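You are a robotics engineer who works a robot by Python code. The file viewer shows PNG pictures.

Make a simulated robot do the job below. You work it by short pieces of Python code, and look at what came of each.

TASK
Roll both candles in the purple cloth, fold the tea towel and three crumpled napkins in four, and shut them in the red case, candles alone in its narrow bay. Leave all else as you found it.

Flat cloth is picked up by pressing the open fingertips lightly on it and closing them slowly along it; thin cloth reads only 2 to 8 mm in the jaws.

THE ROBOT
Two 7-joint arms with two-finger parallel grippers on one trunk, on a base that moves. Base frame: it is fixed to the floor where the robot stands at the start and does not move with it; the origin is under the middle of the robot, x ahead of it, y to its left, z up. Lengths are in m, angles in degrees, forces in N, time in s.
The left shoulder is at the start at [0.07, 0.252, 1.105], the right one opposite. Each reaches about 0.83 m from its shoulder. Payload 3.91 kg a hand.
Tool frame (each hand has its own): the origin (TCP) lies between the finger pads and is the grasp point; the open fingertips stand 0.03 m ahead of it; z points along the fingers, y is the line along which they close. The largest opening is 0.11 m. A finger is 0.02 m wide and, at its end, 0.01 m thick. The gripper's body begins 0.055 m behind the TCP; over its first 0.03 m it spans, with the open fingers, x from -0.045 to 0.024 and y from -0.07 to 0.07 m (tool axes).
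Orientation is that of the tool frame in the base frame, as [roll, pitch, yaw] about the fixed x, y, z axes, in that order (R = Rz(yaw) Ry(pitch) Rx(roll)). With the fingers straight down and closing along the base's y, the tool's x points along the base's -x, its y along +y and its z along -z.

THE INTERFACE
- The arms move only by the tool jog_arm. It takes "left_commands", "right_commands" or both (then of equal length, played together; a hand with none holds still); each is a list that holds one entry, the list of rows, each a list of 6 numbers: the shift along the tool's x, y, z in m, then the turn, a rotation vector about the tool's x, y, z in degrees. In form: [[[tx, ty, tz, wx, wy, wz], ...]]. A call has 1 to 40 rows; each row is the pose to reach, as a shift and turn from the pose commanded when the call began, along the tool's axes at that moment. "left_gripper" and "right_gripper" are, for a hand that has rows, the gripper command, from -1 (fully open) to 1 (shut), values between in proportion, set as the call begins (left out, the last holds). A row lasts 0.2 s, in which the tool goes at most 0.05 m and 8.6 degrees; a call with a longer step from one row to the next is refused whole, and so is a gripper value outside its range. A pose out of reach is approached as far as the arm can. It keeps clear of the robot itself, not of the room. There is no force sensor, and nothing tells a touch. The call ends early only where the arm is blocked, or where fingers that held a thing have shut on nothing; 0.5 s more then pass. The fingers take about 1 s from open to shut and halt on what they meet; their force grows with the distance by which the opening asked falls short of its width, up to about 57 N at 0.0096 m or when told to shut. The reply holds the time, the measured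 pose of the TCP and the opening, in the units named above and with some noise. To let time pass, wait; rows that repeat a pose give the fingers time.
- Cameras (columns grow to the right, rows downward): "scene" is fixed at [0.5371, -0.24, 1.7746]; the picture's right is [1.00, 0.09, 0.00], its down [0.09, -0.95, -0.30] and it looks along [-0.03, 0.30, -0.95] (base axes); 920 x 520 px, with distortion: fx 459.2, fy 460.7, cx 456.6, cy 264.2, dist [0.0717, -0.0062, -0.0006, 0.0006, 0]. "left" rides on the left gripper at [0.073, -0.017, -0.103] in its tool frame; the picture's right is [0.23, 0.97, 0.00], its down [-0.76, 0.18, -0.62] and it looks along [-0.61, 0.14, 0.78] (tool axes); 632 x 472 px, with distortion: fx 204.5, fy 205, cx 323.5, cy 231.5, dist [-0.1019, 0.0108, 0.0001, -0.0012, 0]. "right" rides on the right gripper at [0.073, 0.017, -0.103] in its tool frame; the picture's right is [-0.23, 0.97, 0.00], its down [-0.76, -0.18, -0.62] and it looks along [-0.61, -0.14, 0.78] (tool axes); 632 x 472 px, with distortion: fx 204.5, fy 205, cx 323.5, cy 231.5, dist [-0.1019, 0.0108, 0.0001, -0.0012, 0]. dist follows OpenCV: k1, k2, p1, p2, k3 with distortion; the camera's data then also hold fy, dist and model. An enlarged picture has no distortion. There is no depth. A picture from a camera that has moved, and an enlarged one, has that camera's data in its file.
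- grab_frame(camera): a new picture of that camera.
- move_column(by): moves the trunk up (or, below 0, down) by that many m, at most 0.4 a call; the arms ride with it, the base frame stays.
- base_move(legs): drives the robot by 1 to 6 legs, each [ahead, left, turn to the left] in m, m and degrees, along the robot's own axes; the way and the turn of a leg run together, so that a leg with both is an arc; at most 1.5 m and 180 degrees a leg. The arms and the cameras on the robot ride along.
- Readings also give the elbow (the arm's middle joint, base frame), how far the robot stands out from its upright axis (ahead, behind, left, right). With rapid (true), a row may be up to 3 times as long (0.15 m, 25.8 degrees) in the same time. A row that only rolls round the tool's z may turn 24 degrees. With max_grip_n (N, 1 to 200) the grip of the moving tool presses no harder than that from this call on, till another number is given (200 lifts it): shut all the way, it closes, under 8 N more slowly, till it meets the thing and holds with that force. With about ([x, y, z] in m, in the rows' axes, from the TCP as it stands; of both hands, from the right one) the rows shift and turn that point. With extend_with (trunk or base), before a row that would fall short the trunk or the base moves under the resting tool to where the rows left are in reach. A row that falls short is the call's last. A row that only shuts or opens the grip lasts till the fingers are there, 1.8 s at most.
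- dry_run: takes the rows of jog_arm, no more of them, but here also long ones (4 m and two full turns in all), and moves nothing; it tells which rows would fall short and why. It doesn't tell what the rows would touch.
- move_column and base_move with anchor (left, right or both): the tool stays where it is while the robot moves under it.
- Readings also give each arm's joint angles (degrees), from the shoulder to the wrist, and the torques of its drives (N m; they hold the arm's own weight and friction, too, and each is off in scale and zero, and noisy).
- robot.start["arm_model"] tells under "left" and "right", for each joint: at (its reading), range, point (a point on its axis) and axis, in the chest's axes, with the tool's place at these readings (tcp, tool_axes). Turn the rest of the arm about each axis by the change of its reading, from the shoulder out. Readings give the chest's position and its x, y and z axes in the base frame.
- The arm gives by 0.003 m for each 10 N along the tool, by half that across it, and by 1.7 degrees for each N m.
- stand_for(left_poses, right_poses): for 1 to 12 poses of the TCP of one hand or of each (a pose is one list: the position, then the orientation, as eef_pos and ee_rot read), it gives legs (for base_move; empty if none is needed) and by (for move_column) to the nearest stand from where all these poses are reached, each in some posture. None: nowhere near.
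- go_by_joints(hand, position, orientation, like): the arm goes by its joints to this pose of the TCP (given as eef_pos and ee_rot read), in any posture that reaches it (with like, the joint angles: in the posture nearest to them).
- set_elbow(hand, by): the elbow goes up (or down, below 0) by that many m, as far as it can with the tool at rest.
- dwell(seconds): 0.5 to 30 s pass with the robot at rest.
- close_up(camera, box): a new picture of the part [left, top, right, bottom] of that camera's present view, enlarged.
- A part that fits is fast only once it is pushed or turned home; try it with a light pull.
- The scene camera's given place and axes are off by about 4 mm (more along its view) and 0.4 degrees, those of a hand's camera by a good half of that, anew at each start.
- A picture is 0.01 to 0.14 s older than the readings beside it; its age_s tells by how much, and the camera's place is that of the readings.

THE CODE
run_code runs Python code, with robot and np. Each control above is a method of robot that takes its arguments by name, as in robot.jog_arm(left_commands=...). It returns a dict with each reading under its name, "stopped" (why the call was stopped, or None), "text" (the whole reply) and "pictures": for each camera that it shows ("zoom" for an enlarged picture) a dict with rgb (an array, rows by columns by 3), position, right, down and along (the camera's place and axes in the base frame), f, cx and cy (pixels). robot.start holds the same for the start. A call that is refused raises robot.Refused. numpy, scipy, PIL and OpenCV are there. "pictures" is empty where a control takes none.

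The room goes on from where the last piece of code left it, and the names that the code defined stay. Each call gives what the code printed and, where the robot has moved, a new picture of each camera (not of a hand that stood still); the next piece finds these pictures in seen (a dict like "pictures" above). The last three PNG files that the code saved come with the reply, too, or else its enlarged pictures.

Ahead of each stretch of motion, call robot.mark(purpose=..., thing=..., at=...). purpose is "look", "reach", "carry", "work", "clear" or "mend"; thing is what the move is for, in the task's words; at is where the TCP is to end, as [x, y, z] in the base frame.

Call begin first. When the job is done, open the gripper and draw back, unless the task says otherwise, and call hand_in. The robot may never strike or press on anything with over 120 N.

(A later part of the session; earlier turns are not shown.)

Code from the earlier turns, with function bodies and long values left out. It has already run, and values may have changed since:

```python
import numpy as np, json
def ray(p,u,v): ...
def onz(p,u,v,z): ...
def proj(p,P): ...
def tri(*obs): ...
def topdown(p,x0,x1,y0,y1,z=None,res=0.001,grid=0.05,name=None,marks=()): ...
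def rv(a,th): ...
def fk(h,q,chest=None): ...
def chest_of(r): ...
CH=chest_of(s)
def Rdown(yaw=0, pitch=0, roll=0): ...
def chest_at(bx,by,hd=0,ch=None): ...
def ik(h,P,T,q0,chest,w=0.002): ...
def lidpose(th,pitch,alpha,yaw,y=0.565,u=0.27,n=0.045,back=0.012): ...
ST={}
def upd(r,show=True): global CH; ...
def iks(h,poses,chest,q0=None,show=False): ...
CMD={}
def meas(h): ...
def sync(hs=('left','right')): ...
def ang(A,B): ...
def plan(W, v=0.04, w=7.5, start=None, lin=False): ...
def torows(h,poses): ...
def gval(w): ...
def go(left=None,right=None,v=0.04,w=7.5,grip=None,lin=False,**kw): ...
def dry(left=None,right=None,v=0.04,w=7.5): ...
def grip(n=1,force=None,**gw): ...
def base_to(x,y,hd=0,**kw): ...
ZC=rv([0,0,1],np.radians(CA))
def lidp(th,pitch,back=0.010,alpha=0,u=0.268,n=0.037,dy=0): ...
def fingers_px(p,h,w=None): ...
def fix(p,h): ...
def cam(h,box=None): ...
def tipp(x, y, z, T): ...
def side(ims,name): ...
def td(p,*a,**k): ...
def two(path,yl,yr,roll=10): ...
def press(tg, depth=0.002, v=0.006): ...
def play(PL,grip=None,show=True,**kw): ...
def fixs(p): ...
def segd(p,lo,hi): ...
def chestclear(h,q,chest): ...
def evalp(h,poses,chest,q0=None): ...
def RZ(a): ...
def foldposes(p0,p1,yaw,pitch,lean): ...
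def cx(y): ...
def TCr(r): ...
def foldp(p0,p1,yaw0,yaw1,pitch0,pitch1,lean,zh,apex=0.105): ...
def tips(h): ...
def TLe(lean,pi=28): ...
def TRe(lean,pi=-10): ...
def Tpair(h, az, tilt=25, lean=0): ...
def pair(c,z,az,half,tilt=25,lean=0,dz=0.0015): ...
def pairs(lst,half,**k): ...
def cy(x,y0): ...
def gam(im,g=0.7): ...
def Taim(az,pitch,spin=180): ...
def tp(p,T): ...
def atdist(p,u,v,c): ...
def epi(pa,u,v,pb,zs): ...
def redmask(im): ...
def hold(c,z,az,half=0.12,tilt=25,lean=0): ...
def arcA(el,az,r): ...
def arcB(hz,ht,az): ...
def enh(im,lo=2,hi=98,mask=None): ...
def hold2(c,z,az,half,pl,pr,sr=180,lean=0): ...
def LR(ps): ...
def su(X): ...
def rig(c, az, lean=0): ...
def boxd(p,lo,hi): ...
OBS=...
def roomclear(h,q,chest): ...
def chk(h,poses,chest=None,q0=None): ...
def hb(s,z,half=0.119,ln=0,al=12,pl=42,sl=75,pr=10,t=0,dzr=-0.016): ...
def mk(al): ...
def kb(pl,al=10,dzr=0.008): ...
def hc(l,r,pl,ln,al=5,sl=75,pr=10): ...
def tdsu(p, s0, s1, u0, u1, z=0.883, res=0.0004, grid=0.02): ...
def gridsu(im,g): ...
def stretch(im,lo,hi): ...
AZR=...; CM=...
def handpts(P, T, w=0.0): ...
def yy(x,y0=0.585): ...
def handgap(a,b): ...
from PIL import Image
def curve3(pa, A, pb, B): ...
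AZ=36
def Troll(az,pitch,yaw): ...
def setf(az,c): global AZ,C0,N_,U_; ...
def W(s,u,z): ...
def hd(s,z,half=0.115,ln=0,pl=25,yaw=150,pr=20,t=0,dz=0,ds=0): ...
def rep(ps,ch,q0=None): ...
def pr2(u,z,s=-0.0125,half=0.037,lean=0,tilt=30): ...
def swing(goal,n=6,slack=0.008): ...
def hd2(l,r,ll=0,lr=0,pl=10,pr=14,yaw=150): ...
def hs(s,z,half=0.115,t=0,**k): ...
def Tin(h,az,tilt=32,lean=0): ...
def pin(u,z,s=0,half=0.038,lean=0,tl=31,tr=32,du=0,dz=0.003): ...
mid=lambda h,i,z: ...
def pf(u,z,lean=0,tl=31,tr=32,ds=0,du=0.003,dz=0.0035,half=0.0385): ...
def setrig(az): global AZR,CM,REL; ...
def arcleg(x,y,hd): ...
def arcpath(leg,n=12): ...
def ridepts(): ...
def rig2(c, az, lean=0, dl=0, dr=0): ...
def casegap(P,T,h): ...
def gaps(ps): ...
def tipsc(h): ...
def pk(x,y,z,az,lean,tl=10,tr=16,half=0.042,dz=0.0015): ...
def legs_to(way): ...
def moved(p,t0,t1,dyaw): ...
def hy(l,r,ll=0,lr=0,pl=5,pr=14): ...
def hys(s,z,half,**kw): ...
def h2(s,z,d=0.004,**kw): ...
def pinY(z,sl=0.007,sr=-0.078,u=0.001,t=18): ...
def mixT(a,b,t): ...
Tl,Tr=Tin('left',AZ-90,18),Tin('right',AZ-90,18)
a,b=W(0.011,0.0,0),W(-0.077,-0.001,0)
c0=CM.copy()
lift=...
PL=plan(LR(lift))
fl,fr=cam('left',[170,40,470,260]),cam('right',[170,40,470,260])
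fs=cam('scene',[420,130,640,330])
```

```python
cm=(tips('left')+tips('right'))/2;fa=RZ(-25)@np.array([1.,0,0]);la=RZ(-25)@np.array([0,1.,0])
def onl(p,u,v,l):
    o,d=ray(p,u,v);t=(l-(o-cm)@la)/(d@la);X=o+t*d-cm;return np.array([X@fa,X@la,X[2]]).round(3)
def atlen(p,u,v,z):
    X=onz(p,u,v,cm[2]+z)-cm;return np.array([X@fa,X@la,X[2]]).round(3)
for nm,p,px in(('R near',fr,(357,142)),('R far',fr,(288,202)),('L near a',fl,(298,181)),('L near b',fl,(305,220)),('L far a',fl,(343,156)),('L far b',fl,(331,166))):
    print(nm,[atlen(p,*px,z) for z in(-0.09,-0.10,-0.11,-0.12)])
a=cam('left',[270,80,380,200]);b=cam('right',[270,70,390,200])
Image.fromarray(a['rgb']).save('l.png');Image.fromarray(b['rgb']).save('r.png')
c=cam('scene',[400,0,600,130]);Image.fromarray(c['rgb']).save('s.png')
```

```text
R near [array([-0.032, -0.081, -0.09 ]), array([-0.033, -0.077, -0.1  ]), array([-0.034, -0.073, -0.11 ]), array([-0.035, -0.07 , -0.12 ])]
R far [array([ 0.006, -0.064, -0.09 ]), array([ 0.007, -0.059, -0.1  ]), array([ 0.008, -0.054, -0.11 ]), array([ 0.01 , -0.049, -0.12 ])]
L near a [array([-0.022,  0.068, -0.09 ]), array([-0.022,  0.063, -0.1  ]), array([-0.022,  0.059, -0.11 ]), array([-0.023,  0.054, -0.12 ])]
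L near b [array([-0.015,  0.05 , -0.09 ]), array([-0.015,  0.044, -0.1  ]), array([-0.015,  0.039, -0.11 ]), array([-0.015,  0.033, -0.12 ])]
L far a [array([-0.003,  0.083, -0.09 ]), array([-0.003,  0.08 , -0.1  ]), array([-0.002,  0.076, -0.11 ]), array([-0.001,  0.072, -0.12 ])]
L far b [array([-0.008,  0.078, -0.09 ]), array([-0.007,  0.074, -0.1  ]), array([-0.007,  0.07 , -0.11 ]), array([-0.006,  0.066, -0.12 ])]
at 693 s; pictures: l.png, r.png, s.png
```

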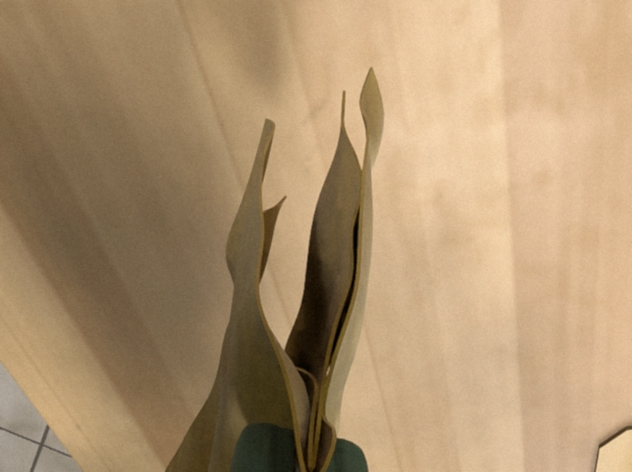

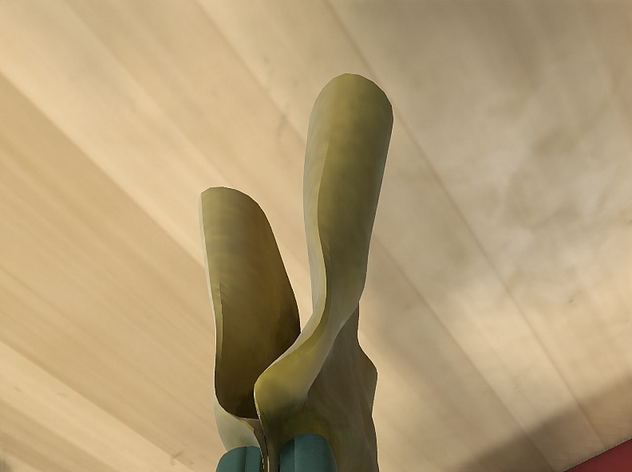

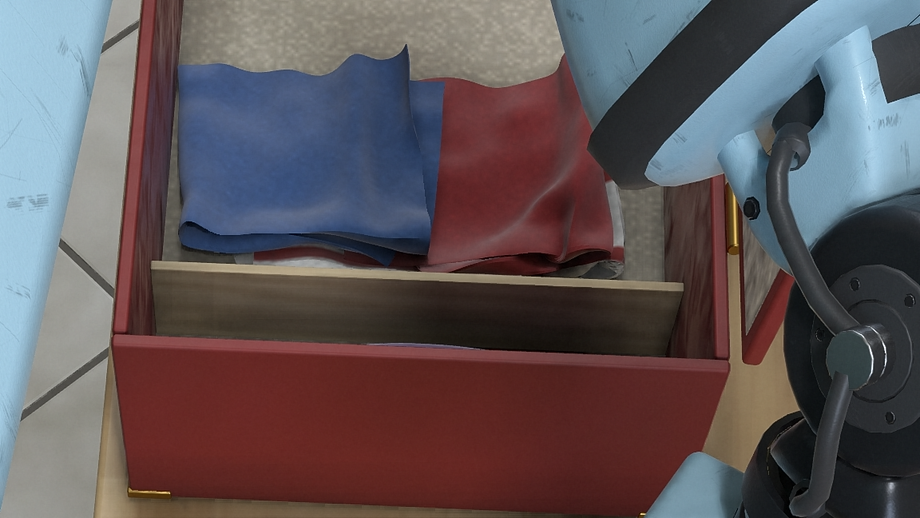

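```python
print(OBS)
for way in ([(0.15,0.06,8),(0.15,0.356,25)],[(0.155,0.10,8),(0.15,0.356,24)],[(0.15,0.356,24)]):
    print(way,legs_to(way))
bx,by,bh=ST['robot x, y, heading'];print(bx,by,bh)
def chest_to(x,y,hd):
    c,C=CH;Z=RZ(hd-bh);return Z@(c-[bx,by,0])+[x,y,0],Z@C
def lay(y=0.578,az=-2,z0=0.915,x0=0.468):
    return [rig2((x0,y,z0+0.125),az,-14),rig2((x0+0.008,y,z0+0.104),az,-14),rig2((x0+0.036,y,z0+0.086),az,-13),rig2((x0+0.066,y,z0+0.06),az,-10),rig2((x0+0.088,y,z0+0.034),az,-4),rig2((x0+0.098,y,z0+0.016),az,4)]
ps=lay()
for B in((0.15,0.356,24),(0.15,0.37,24),(0.15,0.34,27)):
    print(B,rep(ps,chest_to(*B)))
for p in ps:
    print({(h[0],k):v for h,q in zip(('left','right'),p) for k,v in casegap(*q,h).items() if v<0.035})
```

```text
{'case': ([0.385, 0.358, 0.8], [0.71, 0.795, 1.003]), 'lid': ([0.695, 0.365, 1.0], [0.75, 0.8, 1.31]), 'table': ([0.385, -0.5, 0.8], [1.11, 0.9, 0.879]), 'basket': ([0.925, -0.135, 0.8], [1.11, 0.085, 0.965]), 'stamp': ([0.77, -0.45, 0.8], [0.83, -0.39, 0.957])}
[(0.15, 0.06, 8), (0.15, 0.356, 25)] ([[-0.07488730434596341, 0.07562447365894014, 8.5], [0.08437770761091319, 0.2848543670223897, 17.0]], {'lid': 0.059, 'case': 0.209, 'basket': 0.317})
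[(0.155, 0.1, 8), (0.15, 0.356, 24)] ([[-0.06727490571820106, 0.11524814085493364, 8.5], [0.06597100219931758, 0.24826707738607795, 16.0]], {'lid': 0.049, 'case': 0.209, 'basket': 0.317})
[(0.15, 0.356, 24)] ([[-0.0033225734103258845, 0.3779025675602544, 24.5]], {'lid': 0.0, 'case': 0.209, 'basket': 0.328})
0.2296 -0.0105 -0.5
(0.15, 0.356, 24) [('l', 0.0, 0.094, 84.0, 99.0, 16.0, 64.0, [121, 18, -135, 88, -47, 42, 106]), ('r', 0.0, 0.105, 103.0, 112.0, 20.0, 56.0, [110, 20, -114, 105, -102, 52, -154])]
(0.15, 0.37, 24) [('l', 0.0, 0.09, 84.0, 100.0, 15.0, 63.0, [122, 16, -135, 89, -47, 41, 108]), ('r', 0.0, 0.112, 105.0, 115.0, 22.0, 56.0, [110, 22, -115, 108, -103, 52, -154])]
(0.15, 0.34, 27) [('l', 0.0, 0.088, 79.0, 95.0, 13.0, 67.0, [119, 16, -133, 84, -46, 46, 102]), ('r', 0.0, 0.108, 103.0, 112.0, 20.0, 56.0, [111, 21, -115, 105, -102, 52, -152])]
{}
{}
{}
{}
{}
{('l', 'left'): 0.023, ('r', 'right'): 0.032}
at 693 s; pictures: none, as the robot has not moved
```

```python
legs,mm=legs_to([(0.15,0.06,8),(0.145,0.36,24)]);print(legs,mm)
robot.mark(purpose='carry',thing='yellow napkin',at=[0.51,0.61,1.167])
r=upd(robot.base_move(legs=legs));sync();setrig(-25+ST['robot x, y, heading'][2]-bh);print(CM,AZR)
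fl,fr=cam('left',[170,0,470,260]),cam('right',[170,0,470,260])
Image.fromarray(fl['rgb']).save('l.png');Image.fromarray(fr['rgb']).save('r.png')
```

```text
[[-0.07488730434596341, 0.07562447365894014, 8.5], [0.07813854274625934, 0.2907003340355026, 16.0]] {'lid': 0.06, 'case': 0.209, 'basket': 0.317}
t 697.2 stopped None base [0.1495, 0.3616, 24.1] chest [0.1524, 0.36, 1.2395] bow 13.5
  left [0.5065, 0.6143, 1.1674] [180.0, 18.0, 89.6] w 0.003 q [145.4, 24.8, -127.3, 99.2, -36.2, 62.8, 113.9]
  right [0.508, 0.5083, 1.1696] [179.8, 18.1, -90.1] w 0.0024 q [129.4, 25.4, -98.2, 112.4, -73.0, 67.3, -160.0]
[0.5072 0.5613 1.14  ] -0.3999999999999986
at 698 s; pictures: scene, right, left, l.png, r.png
```

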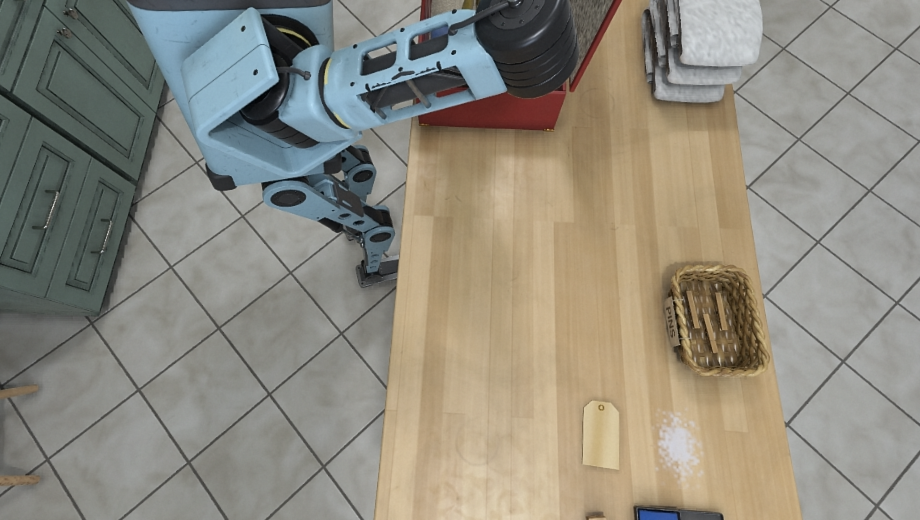

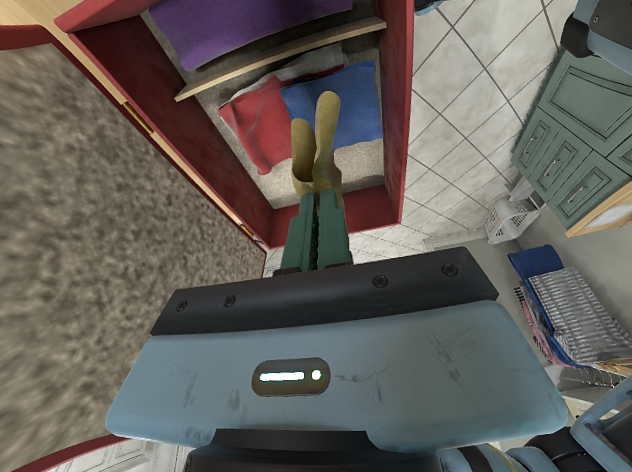

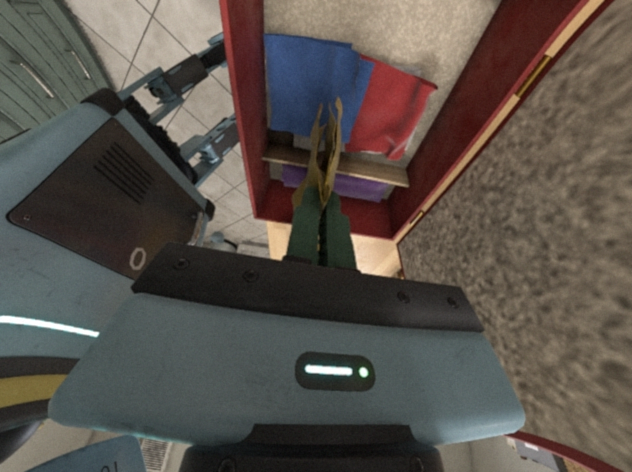

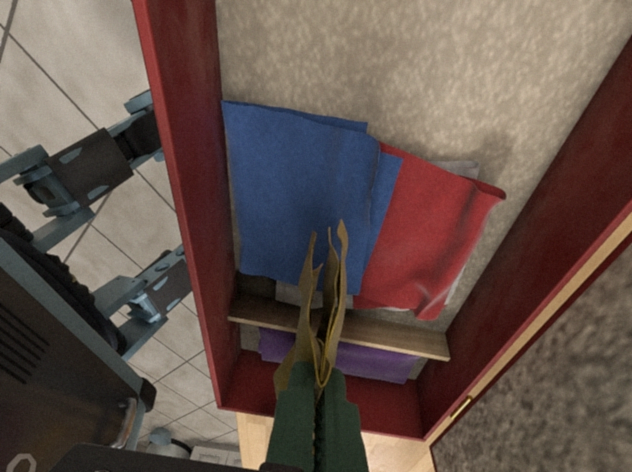

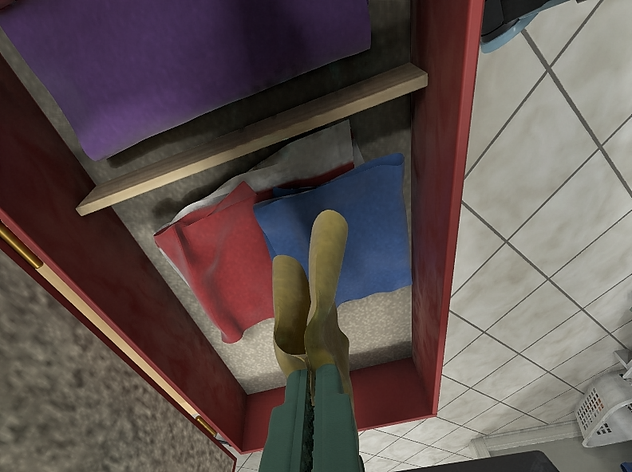

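```python
for nm,a,b in(('blue near-right',(240,272),(402,155)),('blue near-left',(222,102),(412,283)),('blue far-right',(358,295),(255,207)),('red far-left',(505,195),(235,342)),('red far-right',(430,319),(155,236)),('div near',(230,316),(425,75)),('div far',(450,357),(80,212))):
    print(nm,tri((fl,*a),(fr,*b)))
```

```text
blue near-right (array([0.4168, 0.5105, 0.9066]), [0.0026, 0.0026])
blue near-left (array([0.4006, 0.6423, 0.8938]), [0.0024, 0.0024])
blue far-right (array([0.5554, 0.5172, 0.9045]), [0.0032, 0.0032])
red far-left (array([0.6392, 0.6477, 0.9231]), [0.0065, 0.0065])
red far-right (array([0.6531, 0.5137, 0.9125]), [0.0004, 0.0004])
div near (array([0.4077, 0.4639, 0.9285]), [0.004, 0.004])
div far (array([0.6975, 0.4773, 0.9268]), [0.0021, 0.0021])
at 698 s; pictures: none, as the robot has not moved
```

```python
Y=0.576;az=-2
ps=[rig2((0.474,Y-0.004,1.075),az,-7),rig2((0.466,Y,1.030),az,-11),rig2((0.475,Y,1.011),az,-13),rig2((0.503,Y,0.994),az,-14)]
rest=[rig2((0.533,Y,0.967),az,-15),rig2((0.553,Y,0.942),az,-15),rig2((0.563,Y,0.924),az,-15)]
print(gaps(ps+rest));print(rep(ps+rest,CH))
if dry(**LR(ps+rest)):
    robot.mark(purpose='carry',thing='yellow napkin',at=[float(x) for x in ps[-1][0][0]])
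    go(**LR(ps),v=[0.025,0.02,0.012,0.014])
fl,fr=cam('left',[170,20,470,260]),cam('right',[170,20,470,260])
Image.fromarray(fl['rgb']).save('l.png');Image.fromarray(fr['rgb']).save('r.png')
```

```text
({('l', 'back'): 0.024, ('l', 'left'): 0.029, ('l', 'lid'): 0.013, ('r', 'back'): 0.033, ('r', 'right'): 0.025, ('r', 'lid'): 0.029}, np.float64(0.054))
[('l', 0.0, 0.076, 65.0, 102.0, 8.0, 68.0, [113, 8, -132, 66, -37, 69, 101]), ('r', 0.014, 0.107, 96.0, 115.0, 22.0, 65.0, [94, 26, -95, 97, -90, 62, -170])]
dry 8 rows: right hand would fall short: row 7, 8 (row 7: joint 7 at its end (1 is at the shoulder); short by 0.014 m and 0.0 degrees; another posture of the arm reaches the last pose; with extend_with the robot looks for a place from which the rows are in reach)
at 698 s; pictures: scene, l.png, r.png
```

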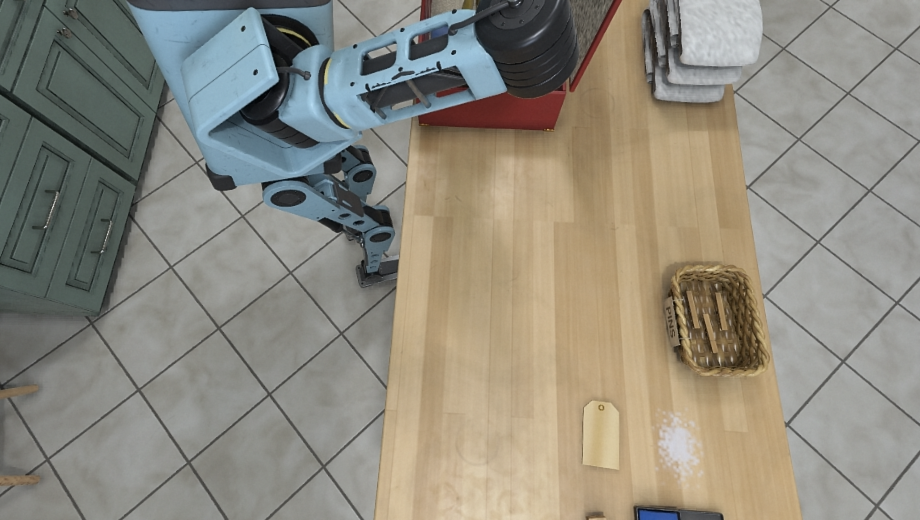

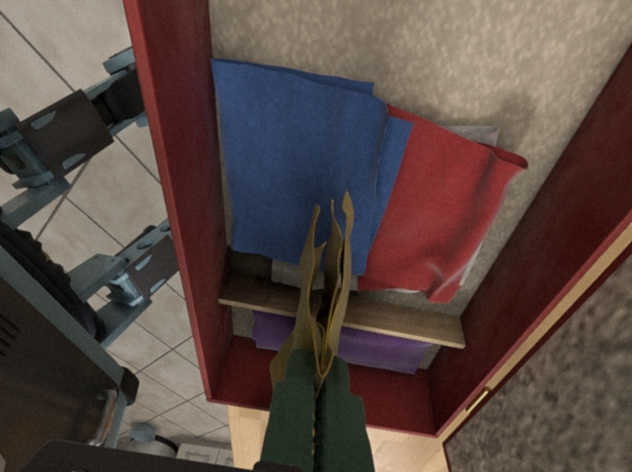

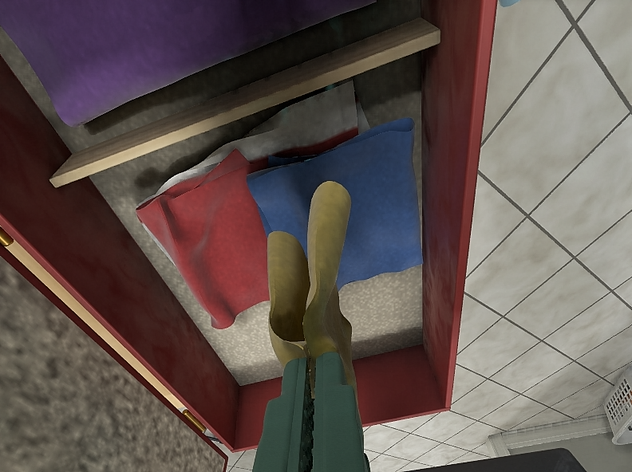

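```python
az=-3
ps=[rig2((0.474,Y-0.004,1.075),az,-7),rig2((0.466,Y,1.030),az,-10),rig2((0.475,Y,1.011),az,-11),rig2((0.503,Y,0.994),az,-11)]
rest=[rig2((0.533,Y,0.967),az,-9),rig2((0.553,Y,0.942),az,-7),rig2((0.563,Y,0.924),az,-6)]
wd=[rig2((0.577,Y,0.930),az,-4),rig2((0.590,Y,0.95),az,-1),rig2((0.59,Y,0.99),az,0),rig2((0.56,Y,1.08),az,0)]
print(gaps(ps+rest+wd));print(rep(ps+rest,CH),rep(ps+rest+wd[:2],CH))
dry(**LR(ps+rest+wd))
```

```text
({('l', 'back'): 0.027, ('l', 'left'): 0.026, ('l', 'lid'): 0.028, ('r', 'right'): 0.026}, np.float64(0.054))
[('l', 0.0, 0.087, 76.0, 102.0, 12.0, 62.0, [117, 13, -133, 76, -42, 57, 102]), ('r', 0.0, 0.106, 99.0, 115.0, 21.0, 59.0, [107, 23, -112, 100, -88, 50, -167])] [('l', 0.0, 0.085, 74.0, 102.0, 12.0, 62.0, [118, 13, -131, 75, -42, 56, 101]), ('r', 0.0, 0.106, 98.0, 115.0, 21.0, 59.0, [111, 23, -112, 99, -90, 52, -167])]
dry 12 rows: every row is in reach
at 698 s; pictures: scene
```

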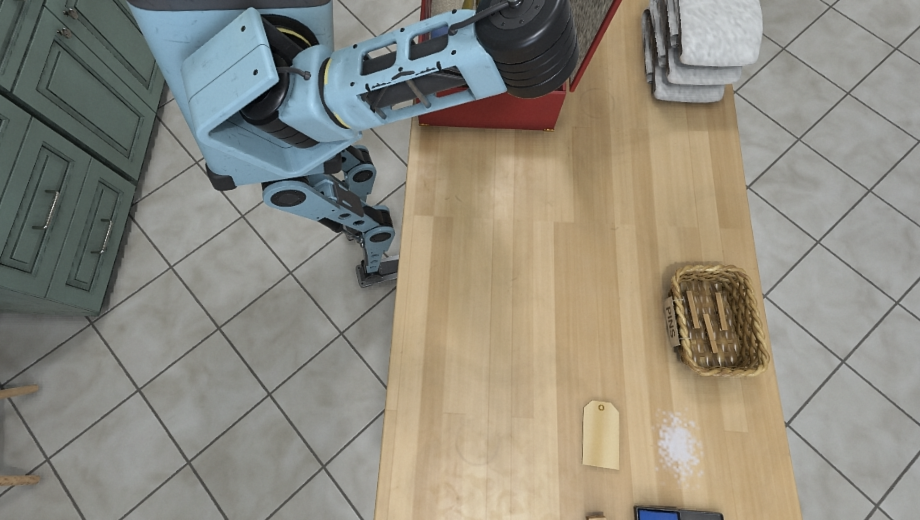

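```python
robot.mark(purpose='carry',thing='yellow napkin',at=[float(x) for x in ps[-1][0][0]])
go(**LR(ps),v=[0.025,0.02,0.012,0.014])
fl,fr=cam('left',[170,20,470,260]),cam('right',[170,20,470,260])
Image.fromarray(fl['rgb']).save('l.png');Image.fromarray(fr['rgb']).save('r.png')
```

```text
left at [0.5099 0.6293 1.0212] err [-0.0001  0.0006  0.0001] 0.2 deg w 0.003 q [ 125.   22. -127.   92.  -45.   64.  112.] rows 10
right at [0.5071 0.5232 1.0234] err [0.0001 0.0005 0.0005] 0.2 deg w 0.0024 q [ 113.   24. -106.  110.  -82.   54. -159.] rows 10
at 702 s; pictures: scene, right, left, l.png, r.png
```

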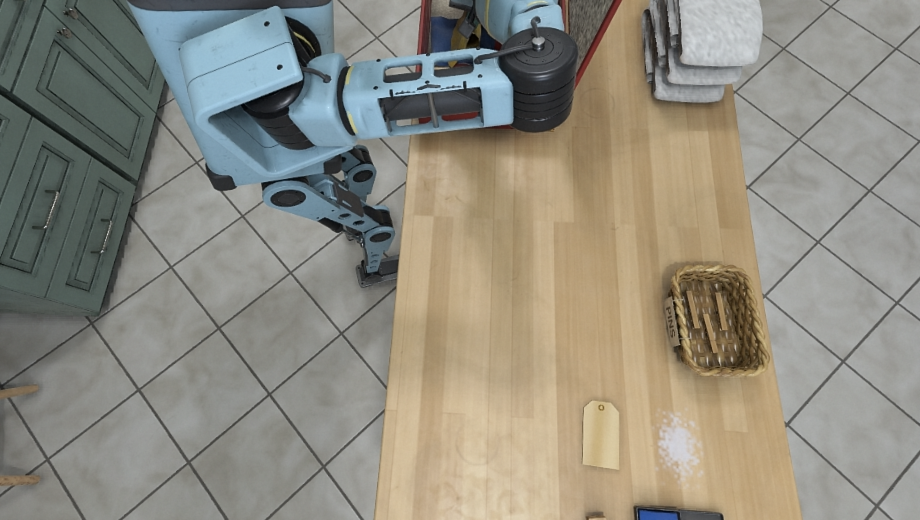

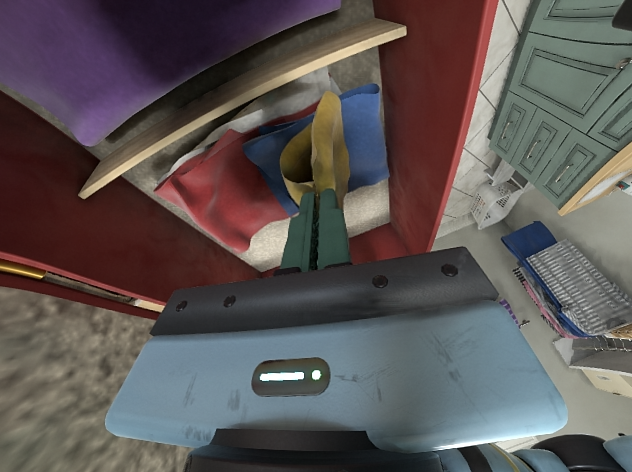

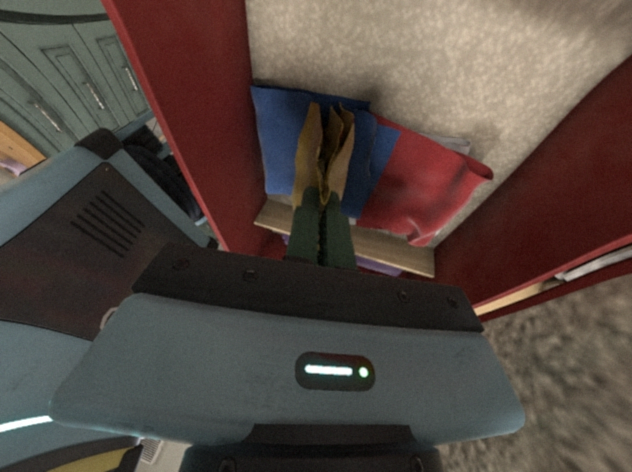

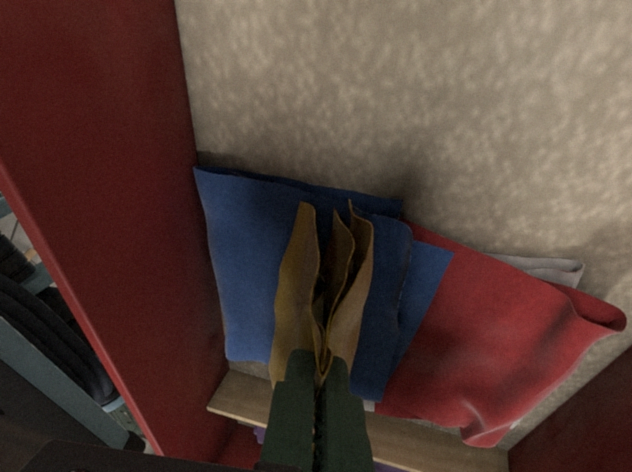

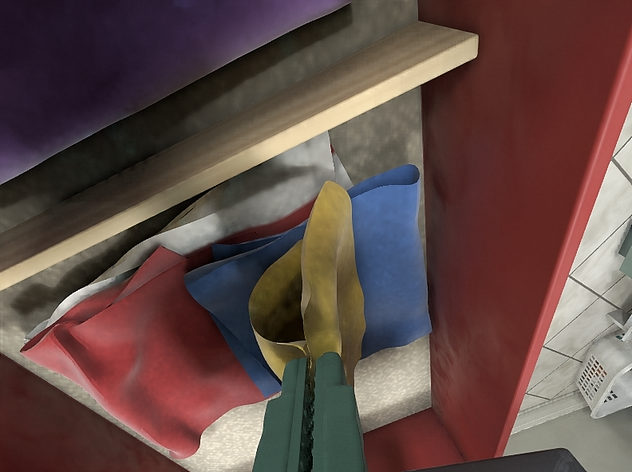

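```python
for nm,p,px in(('L near',fl,(305,203)),('L far a',fl,(350,201)),('L far b',fl,(335,210)),('R near',fr,(329,182)),('R far',fr,(302,238))):
    print(nm,[onz(p,*px,z).round(3) for z in(0.9,0.91,0.92)])
a=cam('left',[285,85,385,165]);b=cam('right',[265,80,385,180])
Image.fromarray(a['rgb']).save('l.png');Image.fromarray(b['rgb']).save('r.png')
```

```text
L near [array([0.468, 0.646, 0.9  ]), array([0.47, 0.65, 0.91]), array([0.473, 0.655, 0.92 ])]
L far a [array([0.492, 0.654, 0.9  ]), array([0.493, 0.658, 0.91 ]), array([0.494, 0.662, 0.92 ])]
L far b [array([0.485, 0.647, 0.9  ]), array([0.487, 0.652, 0.91 ]), array([0.488, 0.656, 0.92 ])]
R near [array([0.461, 0.501, 0.9  ]), array([0.463, 0.497, 0.91 ]), array([0.465, 0.493, 0.92 ])]
R far [array([0.484, 0.523, 0.9  ]), array([0.485, 0.518, 0.91 ]), array([0.485, 0.513, 0.92 ])]
at 702 s; pictures: l.png, r.png
```

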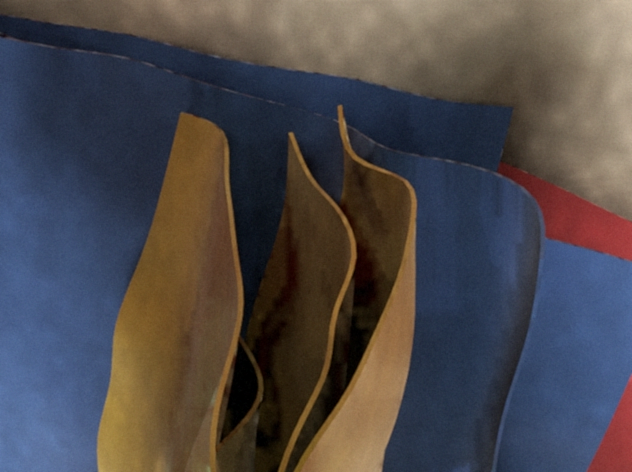

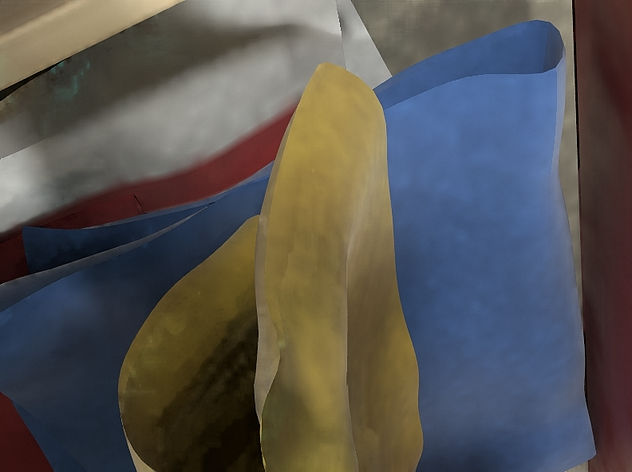

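```python
rest=[rig2((0.539,Y,0.979),az,-9),rig2((0.567,Y,0.954),az,-6),rig2((0.583,Y,0.928),az,-3)]
wd=[rig2((0.597,Y,0.936),az,1),rig2((0.610,Y,0.958),az,5),rig2((0.605,Y,1.0),az,4),rig2((0.56,Y,1.08),az,0)]
print(gaps(rest+wd))
if dry(**LR(rest+wd)):
    robot.mark(purpose='carry',thing='yellow napkin',at=[float(x) for x in rest[-1][0][0]])
    go(**LR(rest),v=[0.014,0.014,0.011])
fl,fr=cam('left',[130,60,470,310]),cam('right',[200,40,520,280])
Image.fromarray(fl['rgb']).save('l.png');Image.fromarray(fr['rgb']).save('r.png')
```

```text
({('l', 'back'): 0.019, ('l', 'left'): 0.028, ('l', 'lid'): 0.018, ('r', 'back'): 0.034, ('r', 'right'): 0.029, ('r', 'lid'): 0.029}, np.float64(0.054))
dry 8 rows: every row is in reach
left at [0.587  0.6296 0.9551] err [ 0.0008  0.0007 -0.0003] 0.1 deg w 0.003 q [ 113.   14. -126.   74.  -49.   59.  104.] rows 9
right at [0.5834 0.5235 0.958 ] err [0.0004 0.0006 0.0005] 0.2 deg w 0.0024 q [ 108.   23. -112.   98.  -90.   51. -167.] rows 9
at 705 s; pictures: scene, right, left, l.png, r.png
```

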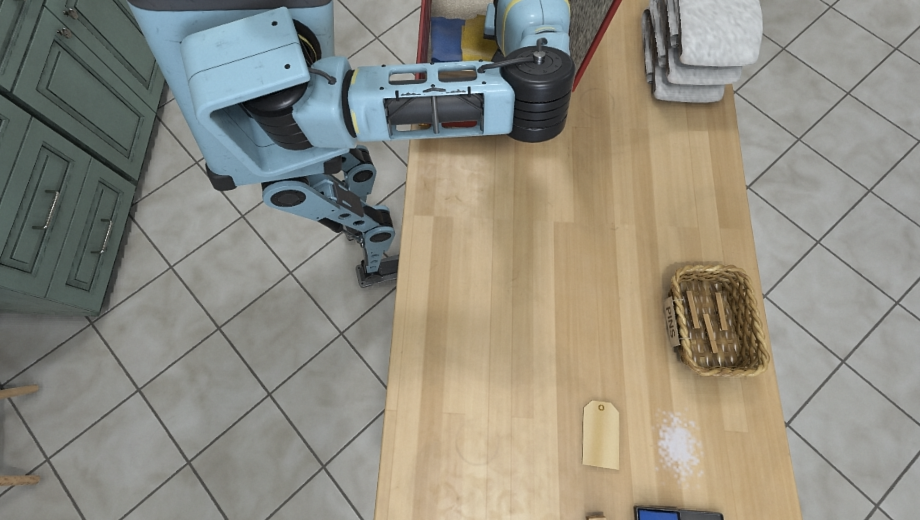

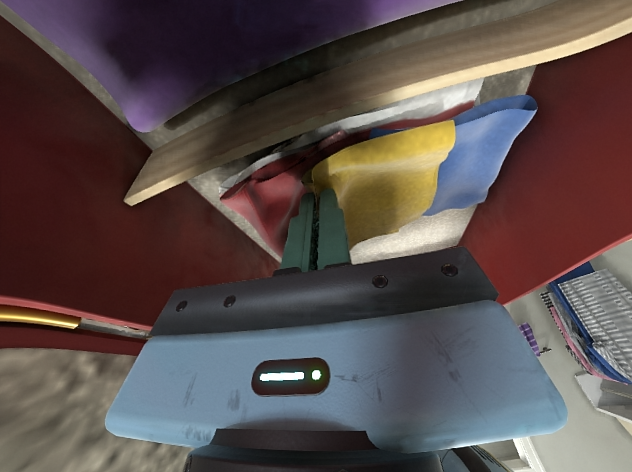

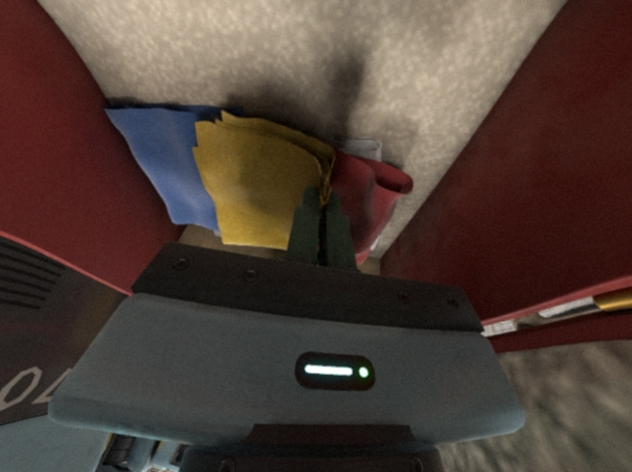

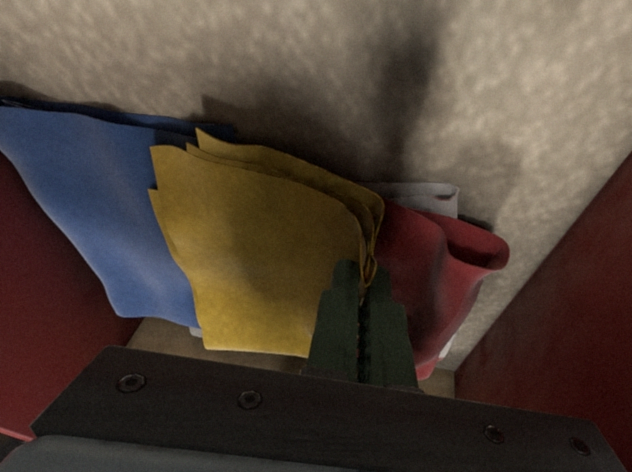

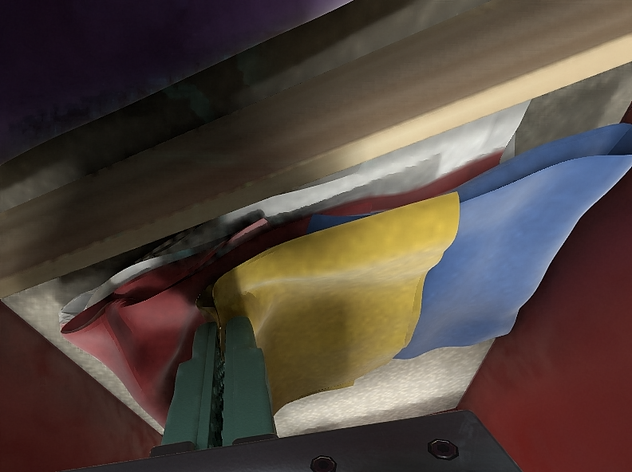

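```python
wd=[rig2((0.596,Y,0.935),az,1),rig2((0.608,Y,0.955),az,6),rig2((0.603,Y,0.995),az,5),rig2((0.555,Y-0.004,1.10),az,2)]
print(gaps(wd))
if dry(**LR(wd)):
    robot.mark(purpose='clear',thing='yellow napkin',at=[float(x) for x in wd[-1][0][0]])
    grip(2,left=0.018,right=0.018)
    go(**LR(wd),v=[0.009,0.013,0.025,0.04])
fl,fr=cam('left',[200,20,460,220]),cam('right',[200,20,460,220])
Image.fromarray(fl['rgb']).save('l.png');Image.fromarray(fr['rgb']).save('r.png')
```

```text
({('l', 'back'): 0.022, ('l', 'lid'): 0.022, ('r', 'back'): 0.034, ('r', 'lid'): 0.033}, np.float64(0.054))
dry 6 rows: every row is in reach
left at [0.587  0.6296 0.955 ] err [ 0.0008  0.0007 -0.0004] 0.2 deg w 0.0181 q [ 113.   14. -126.   74.  -49.   59.  104.] rows 2
right at [0.5835 0.5235 0.958 ] err [0.0005 0.0006 0.0005] 0.2 deg w 0.0175 q [ 108.   23. -112.   98.  -90.   51. -168.] rows 2
left at [0.5563 0.6257 1.1267] err [ 0.0005  0.0007 -0.0007] 0.3 deg w 0.0181 q [ 132.   23. -120.   89.  -45.   65.  111.] rows 9
right at [0.5521 0.5196 1.1302] err [-0.0003  0.0006  0.0006] 0.2 deg w 0.0175 q [ 126.   24. -103.  108.  -79.   64. -162.] rows 9
at 708 s; pictures: scene, right, left, l.png, r.png
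```

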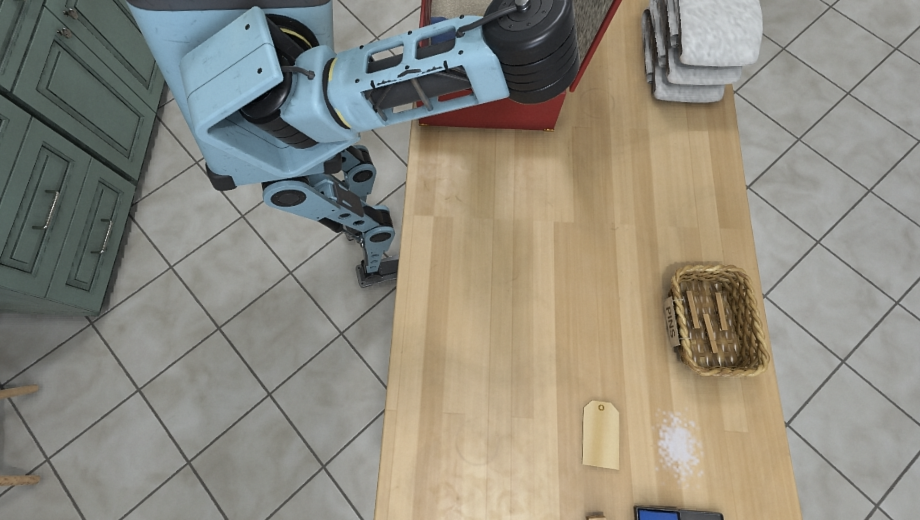

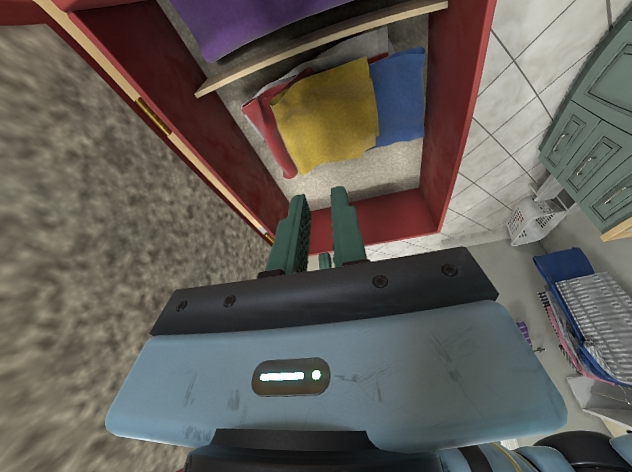

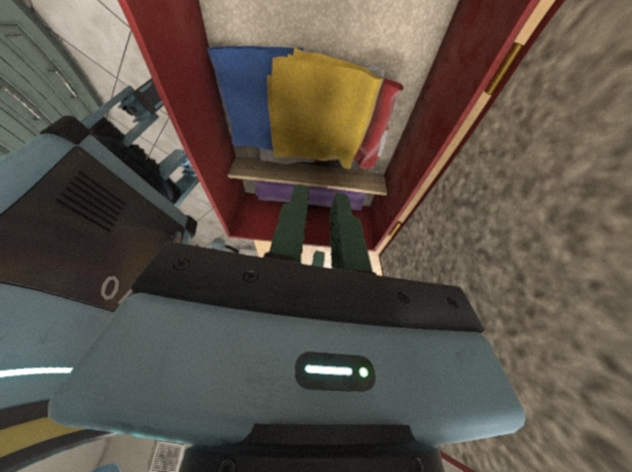

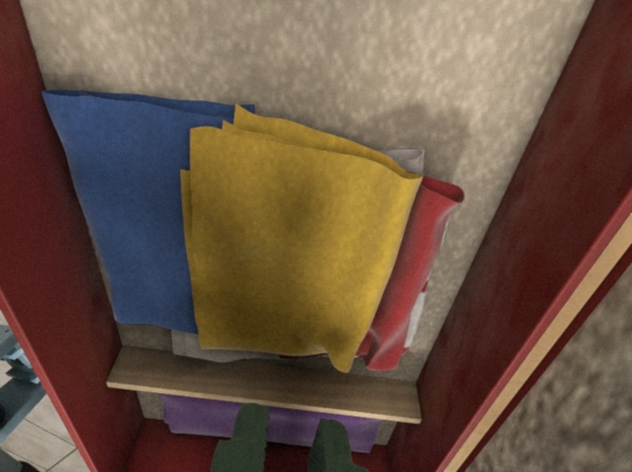

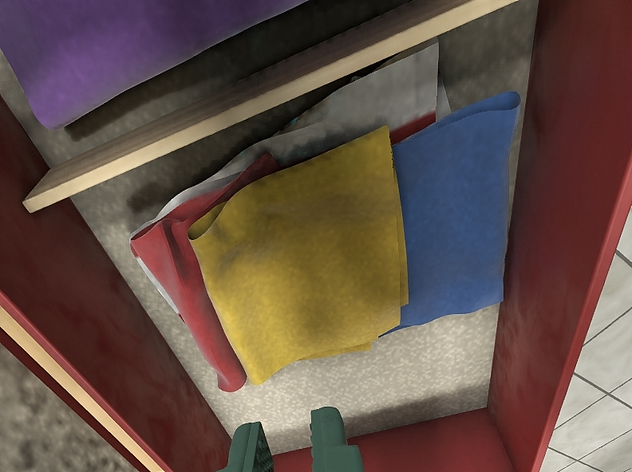

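```python
for nm,a,b in(('near-right',(200,347),(387,127)),('far-right',(345,370),(190,237)),('far-left',(421,177),(257,383)),('near-left',(191,128),(400,334))):
    print(nm,tri((fl,*a),(fr,*b)))
def lidq(th,pitch,h='left',alpha=0,back=0.010,dy=0):
    P,T=lidp(th,pitch,back=back,alpha=0,dy=dy);bar=P+T[:,2]*back
    T=ZC@Rdown(-90 if h=='left' else 90,pitch,alpha)
    return bar-T[:,2]*back,T
print(lidp(98,1)[0],lidp(97,1)[0],ang(lidq(0,0,'left')[1],CMD['left'][1]),ang(lidq(0,0,'right')[1],CMD['right'][1]))
seq=[(98,3),(90,4),(80,5),(70,5),(60,4),(50,2),(40,0),(30,-3),(15,-8),(0,-12)]
for h in('left','right'):
    g0=lidq(98,3,h)
    ap=[(np.array([0.61,0.60,1.31]),lidq(98,10,h)[1]),(np.array([0.725,0.59,1.372]),lidq(98,14,h)[1]),(g0[0]+[-0.003,0,0.05],lidq(98,5,h)[1])]
    path=ap+[lidq(t,p,h) for t,p in seq]
    PL=plan({h:path});print(h,evalp(h,PL[h],CH));iks(h,path,CH,show=True)
    dry(**{h:path})
```

```text
near-right (array([0.4863, 0.5029, 0.91  ]), [0.0012, 0.0012])
far-right (array([0.6115, 0.5173, 0.9277]), [0.0004, 0.0004])
far-left (array([0.6182, 0.6501, 0.9146]), [0.0027, 0.0027])
near-left (array([0.4847, 0.6448, 0.9023]), [0.0014, 0.0014])
[0.7677 0.5916 1.2732] [0.7631 0.5914 1.2745] 19.104208596485606 18.884325070843484
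left (np.float64(0.074), np.float64(-0.021), 10, 113, -19, 98)
    [0.61 0.6  1.31] e 0.000 a 0 [ 148.    5. -119.   64.  -46.   84.  117.] elbow [0.29 0.71 1.46]
    [0.725 0.59  1.372] e 0.026 a 7 [ 137.  -18. -120.   11.  -48.   93.   98.] elbow [0.36 0.59 1.39]
    [0.764 0.592 1.323] e 0.049 a 13 [ 131.  -18. -120.   11.  -49.   91.   98.] elbow [0.37 0.6  1.36]
    [0.767 0.592 1.273] e 0.045 a 12 [ 127.  -19. -121.   11.  -50.   90.   98.] elbow [0.38 0.6  1.34]
    [0.73  0.59  1.281] e 0.026 a 7 [ 129.  -19. -122.   11.  -48.   96.   98.] elbow [0.38 0.59 1.35]
    [0.683 0.587 1.283] e 0.001 a 0 [ 130.  -19. -121.   11.  -47.  102.   98.] elbow [0.38 0.59 1.36]
    [0.636 0.585 1.277] e 0.000 a 0 [ 142.   -2. -119.   53.  -45.   88.  114.] elbow [0.33 0.68 1.43]
    [0.591 0.583 1.264] e 0.000 a 0 [ 146.    5. -119.   71.  -44.   83.  121.] elbow [0.3  0.71 1.45]
    [0.55  0.581 1.242] e 0.000 a 0 [ 149.   10. -120.   84.  -44.   79.  126.] elbow [0.27 0.73 1.46]
    [0.513 0.579 1.214] e 0.000 a 0 [ 150.   14. -121.   95.  -45.   75.  130.] elbow [0.26 0.75 1.46]
    [0.481 0.578 1.179] e 0.000 a 0 [ 150.   16. -123.  103.  -45.   71.  133.] elbow [0.26 0.76 1.46]
    [0.446 0.576 1.118] e 0.000 a 0 [ 146.   16. -126.  111.  -47.   65.  137.] elbow [0.27 0.76 1.44]
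    [0.428 0.575 1.05 ] e 0.000 a 0 [ 140.   13. -131.  113.  -51.   59.  139.] elbow [0.3  0.76 1.41]
dry 24 rows: left hand would fall short: row 7, 8, 9, 10, 11, 12, 13, 14 (row 7: the arm would meet the robot's body; short by 0.007 m and 0.0 degrees; another posture of the arm reaches the last pose; with extend_with the robot looks for a place from which the rows are in reach)
right (np.float64(0.135), np.float64(0.043), 61, 100, 0, 112)
    [0.61 0.6  1.31] e 0.032 a 12 [ 124.    1.  -75.   68.  -90.  108. -170.] elbow [0.55 0.29 1.36]
    [0.725 0.59  1.372] e 0.064 a 28 [ 134.    7.  -89.   64.  -90.   93. -170.] elbow [0.54 0.25 1.41]
    [0.764 0.592 1.323] e 0.073 a 32 [ 128.    8.  -88.   62.  -90.   91. -170.] elbow [0.56 0.25 1.37]
    [0.767 0.592 1.273] e 0.068 a 31 [ 124.    9.  -90.   63.  -90.   88. -170.] elbow [0.57 0.25 1.35]
    [0.73  0.59  1.281] e 0.060 a 26 [ 123.    8.  -85.   65.  -90.   95. -170.] elbow [0.57 0.25 1.35]
    [0.683 0.587 1.283] e 0.048 a 20 [ 122.    7.  -79.   68.  -90.  101. -170.] elbow [0.56 0.26 1.35]
    [0.636 0.585 1.277] e 0.035 a 14 [ 120.    5.  -74.   70.  -90.  107. -170.] elbow [0.56 0.27 1.34]
    [0.591 0.583 1.264] e 0.021 a 8 [ 116.    3.  -69.   72.  -90.  112. -170.] elbow [0.56 0.28 1.32]
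    [0.55  0.581 1.242] e 0.007 a 3 [ 114.    1.  -69.   75.  -88.  113. -170.] elbow [0.56 0.29 1.31]
    [0.513 0.579 1.214] e 0.000 a 0 [ 111.    0.  -69.   80.  -86.  112. -167.] elbow [0.56 0.3  1.29]
    [0.481 0.578 1.179] e 0.000 a 0 [ 106.    1.  -70.   87.  -85.  109. -161.] elbow [0.57 0.3  1.26]
    [0.446 0.576 1.118] e 0.000 a 0 [  99.    1.  -73.   93.  -87.  104. -156.] elbow [0.57 0.3  1.22]
    [0.428 0.575 1.05 ] e 0.000 a 0 [  91.    2.  -77.   95.  -90.   99. -156.] elbow [0.56 0.29 1.17]
dry 24 rows: right hand would fall short: row 4, 5, 6, 7, 8, 9, 10, 11, 12, 13, 14, 15, 16, 17 (row 4: joint 7 at its end (1 is at the shoulder); short by 0.03 m and 3.0 degrees; another posture of the arm reaches the last pose; with extend_with the robot looks for a place from which the rows are in reach)
at 708 s; pictures: scene
```

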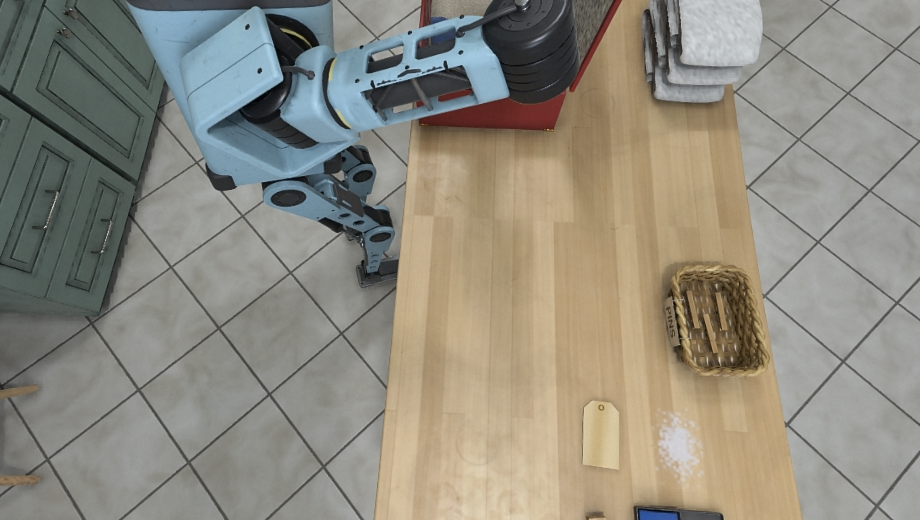

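```python
print({k:v for k,v in ST.items() if 'stand' in k})
bx,by,bh=ST['robot x, y, heading']
seq=[(98,3),(90,5),(80,9),(70,12),(60,13),(50,13),(40,12),(30,10),(15,6),(0,2)]
def lpath(f):
    g0=f(98,3)
    return [(np.array([0.61,0.59,1.31]),f(98,16)[1]),(np.array([0.725,0.588,1.368]),f(98,20)[1]),(g0[0]+[-0.003,0,0.045],f(98,6)[1])]+[f(t,p) for t,p in seq]
for B in((0.22,0.08,0),(0.21,0.15,0),(0.20,0.22,0),(0.19,0.26,0),(0.20,0.22,8),(0.21,0.20,12),(0.17,0.33,0),(0.17,0.30,5)):
    for nm,f in(('out',lambda t,p:lidq(t,p,'left')),('in',lidp)):
        path=lpath(f);q0=np.array(ST['left_joint angles'],float)
        if nm=='in': q0[6]-=180
        ch=chest_to(*B);print(B,nm,[float(x) for x in evalp('left',path,ch,q0)],iks('left',path,ch,q0)[1].round())
```

```text
{'stands out': [0.56, 0.28, 0.44, 0.43]}
(0.22, 0.08, 0) out [0.0, 0.152, 34.0, 134.0, 39.0, 112.0] [ 135.  119. -110.  135.  -95.  105.  110.]
(0.22, 0.08, 0) in [0.0, 0.152, 34.0, 134.0, 39.0, 112.0] [ 135.  119. -110.  135.  -95.  105.  -70.]
(0.21, 0.15, 0) out [0.008, 0.149, 46.0, 141.0, 38.0, 112.0] [ 152.  114. -126.  142.  -94.  108.  126.]
(0.21, 0.15, 0) in [0.008, 0.149, 46.0, 141.0, 38.0, 112.0] [ 152.  114. -126.  142.  -94.  108.  -54.]
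(0.2, 0.22, 0) out [0.034, 0.135, 51.0, 141.0, 33.0, 100.0] [ 159.   96. -142.  142.  -86.   96.  142.]
(0.2, 0.22, 0) in [0.034, 0.135, 51.0, 141.0, 33.0, 100.0] [ 159.   96. -142.  142.  -86.   96.  -38.]
(0.19, 0.26, 0) out [0.039, 0.122, 50.0, 141.0, 28.0, 97.0] [ 156.   78. -145.  142.  -82.   81.  151.]
(0.19, 0.26, 0) in [0.039, 0.122, 50.0, 141.0, 28.0, 97.0] [ 156.   78. -145.  142.  -82.   81.  -29.]
(0.2, 0.22, 8) out [0.009, 0.085, 31.0, 141.0, 16.0, 100.0] [ 155.   76. -145.  142.  -86.   78.  145.]
(0.2, 0.22, 8) in [0.008, 0.085, 30.0, 141.0, 15.0, 100.0] [ 155.   76. -145.  142.  -86.   78.  -35.]
(0.21, 0.2, 12) out [0.001, 0.059, 13.0, 140.0, 7.0, 105.0] [ 153.   75. -143.  141.  -88.   77.  141.]
(0.21, 0.2, 12) in [0.001, 0.059, 13.0, 140.0, 6.0, 105.0] [ 153.   75. -143.  141.  -88.   77.  -39.]
(0.17, 0.33, 0) out [0.031, 0.082, 43.0, 141.0, 17.0, 96.0] [ 151.   51. -143.  142.  -77.   62.  166.]
(0.17, 0.33, 0) in [0.03, 0.082, 43.0, 141.0, 17.0, 96.0] [ 151.   51. -143.  142.  -77.   62.  -14.]
(0.17, 0.3, 5) out [0.012, 0.064, 25.0, 141.0, 8.0, 101.0] [ 152.   53. -143.  142.  -81.   62.  161.]
(0.17, 0.3, 5) in [0.012, 0.063, 25.0, 141.0, 8.0, 101.0] [ 152.   53. -143.  142.  -81.   62.  -19.]
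at 708 s; pictures: none, as the robot has not moved
```

```python
seq=[(98,4),(90,5),(80,6),(70,6),(60,5),(50,3),(40,0),(30,-4),(15,-10),(0,-15)]
for B in((0.17,0.36,5),(0.18,0.36,8),(0.19,0.36,10),(0.19,0.33,8),(0.20,0.33,10),(0.2,0.36,14),(0.17,0.33,0),(0.19,0.28,5)):
    f=lambda t,p:lidq(t,p,'left')
    path=lpath(f);q0=np.array(ST['left_joint angles'],float)
    ch=chest_to(*B);print(B,[float(x) for x in evalp('left',path,ch,q0)],iks('left',path,ch,q0)[1].round(),iks('left',path[:4],ch,q0)[1].round())
```

```text
(0.17, 0.36, 5) [0.0, 0.048, 26.0, 133.0, 3.0, 100.0] [ 145.   36. -138.  133.  -59.   59.  156.] [ 135.    7. -125.   35.  -50.   96.  109.]
(0.18, 0.36, 8) [0.0, 0.035, 22.0, 132.0, 0.0, 101.0] [ 145.   33. -137.  132.  -58.   59.  155.] [ 134.    4. -124.   33.  -50.   96.  108.]
(0.19, 0.36, 10) [0.0, 0.032, 24.0, 132.0, -1.0, 101.0] [ 144.   31. -136.  133.  -58.   58.  155.] [ 134.    2. -123.   34.  -49.   96.  108.]
(0.19, 0.33, 8) [0.0, 0.056, 33.0, 134.0, 6.0, 98.0] [ 146.   40. -139.  135.  -62.   62.  153.] [ 136.    9. -124.   40.  -50.   94.  109.]
(0.2, 0.33, 10) [0.0, 0.052, 34.0, 135.0, 5.0, 98.0] [ 146.   38. -138.  135.  -61.   61.  153.] [ 136.    8. -124.   41.  -50.   94.  109.]
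(0.2, 0.36, 14) [0.002, 0.008, 12.0, 131.0, -9.0, 104.0] [ 143.   28. -134.  131.  -57.   58.  153.] [ 132.   -4. -122.   27.  -49.   98.  105.]
(0.17, 0.33, 0) [0.0, 0.09, 43.0, 137.0, 17.0, 96.0] [ 149.   50. -143.  138.  -65.   65.  157.] [ 139.   20. -127.   49.  -52.   93.  113.]
(0.19, 0.28, 5) [0.0, 0.088, 40.0, 136.0, 16.0, 97.0] [ 149.   56. -143.  137.  -68.   72.  150.] [ 138.   19. -126.   46.  -53.   94.  107.]
at 708 s; pictures: none, as the robot has not moved
```

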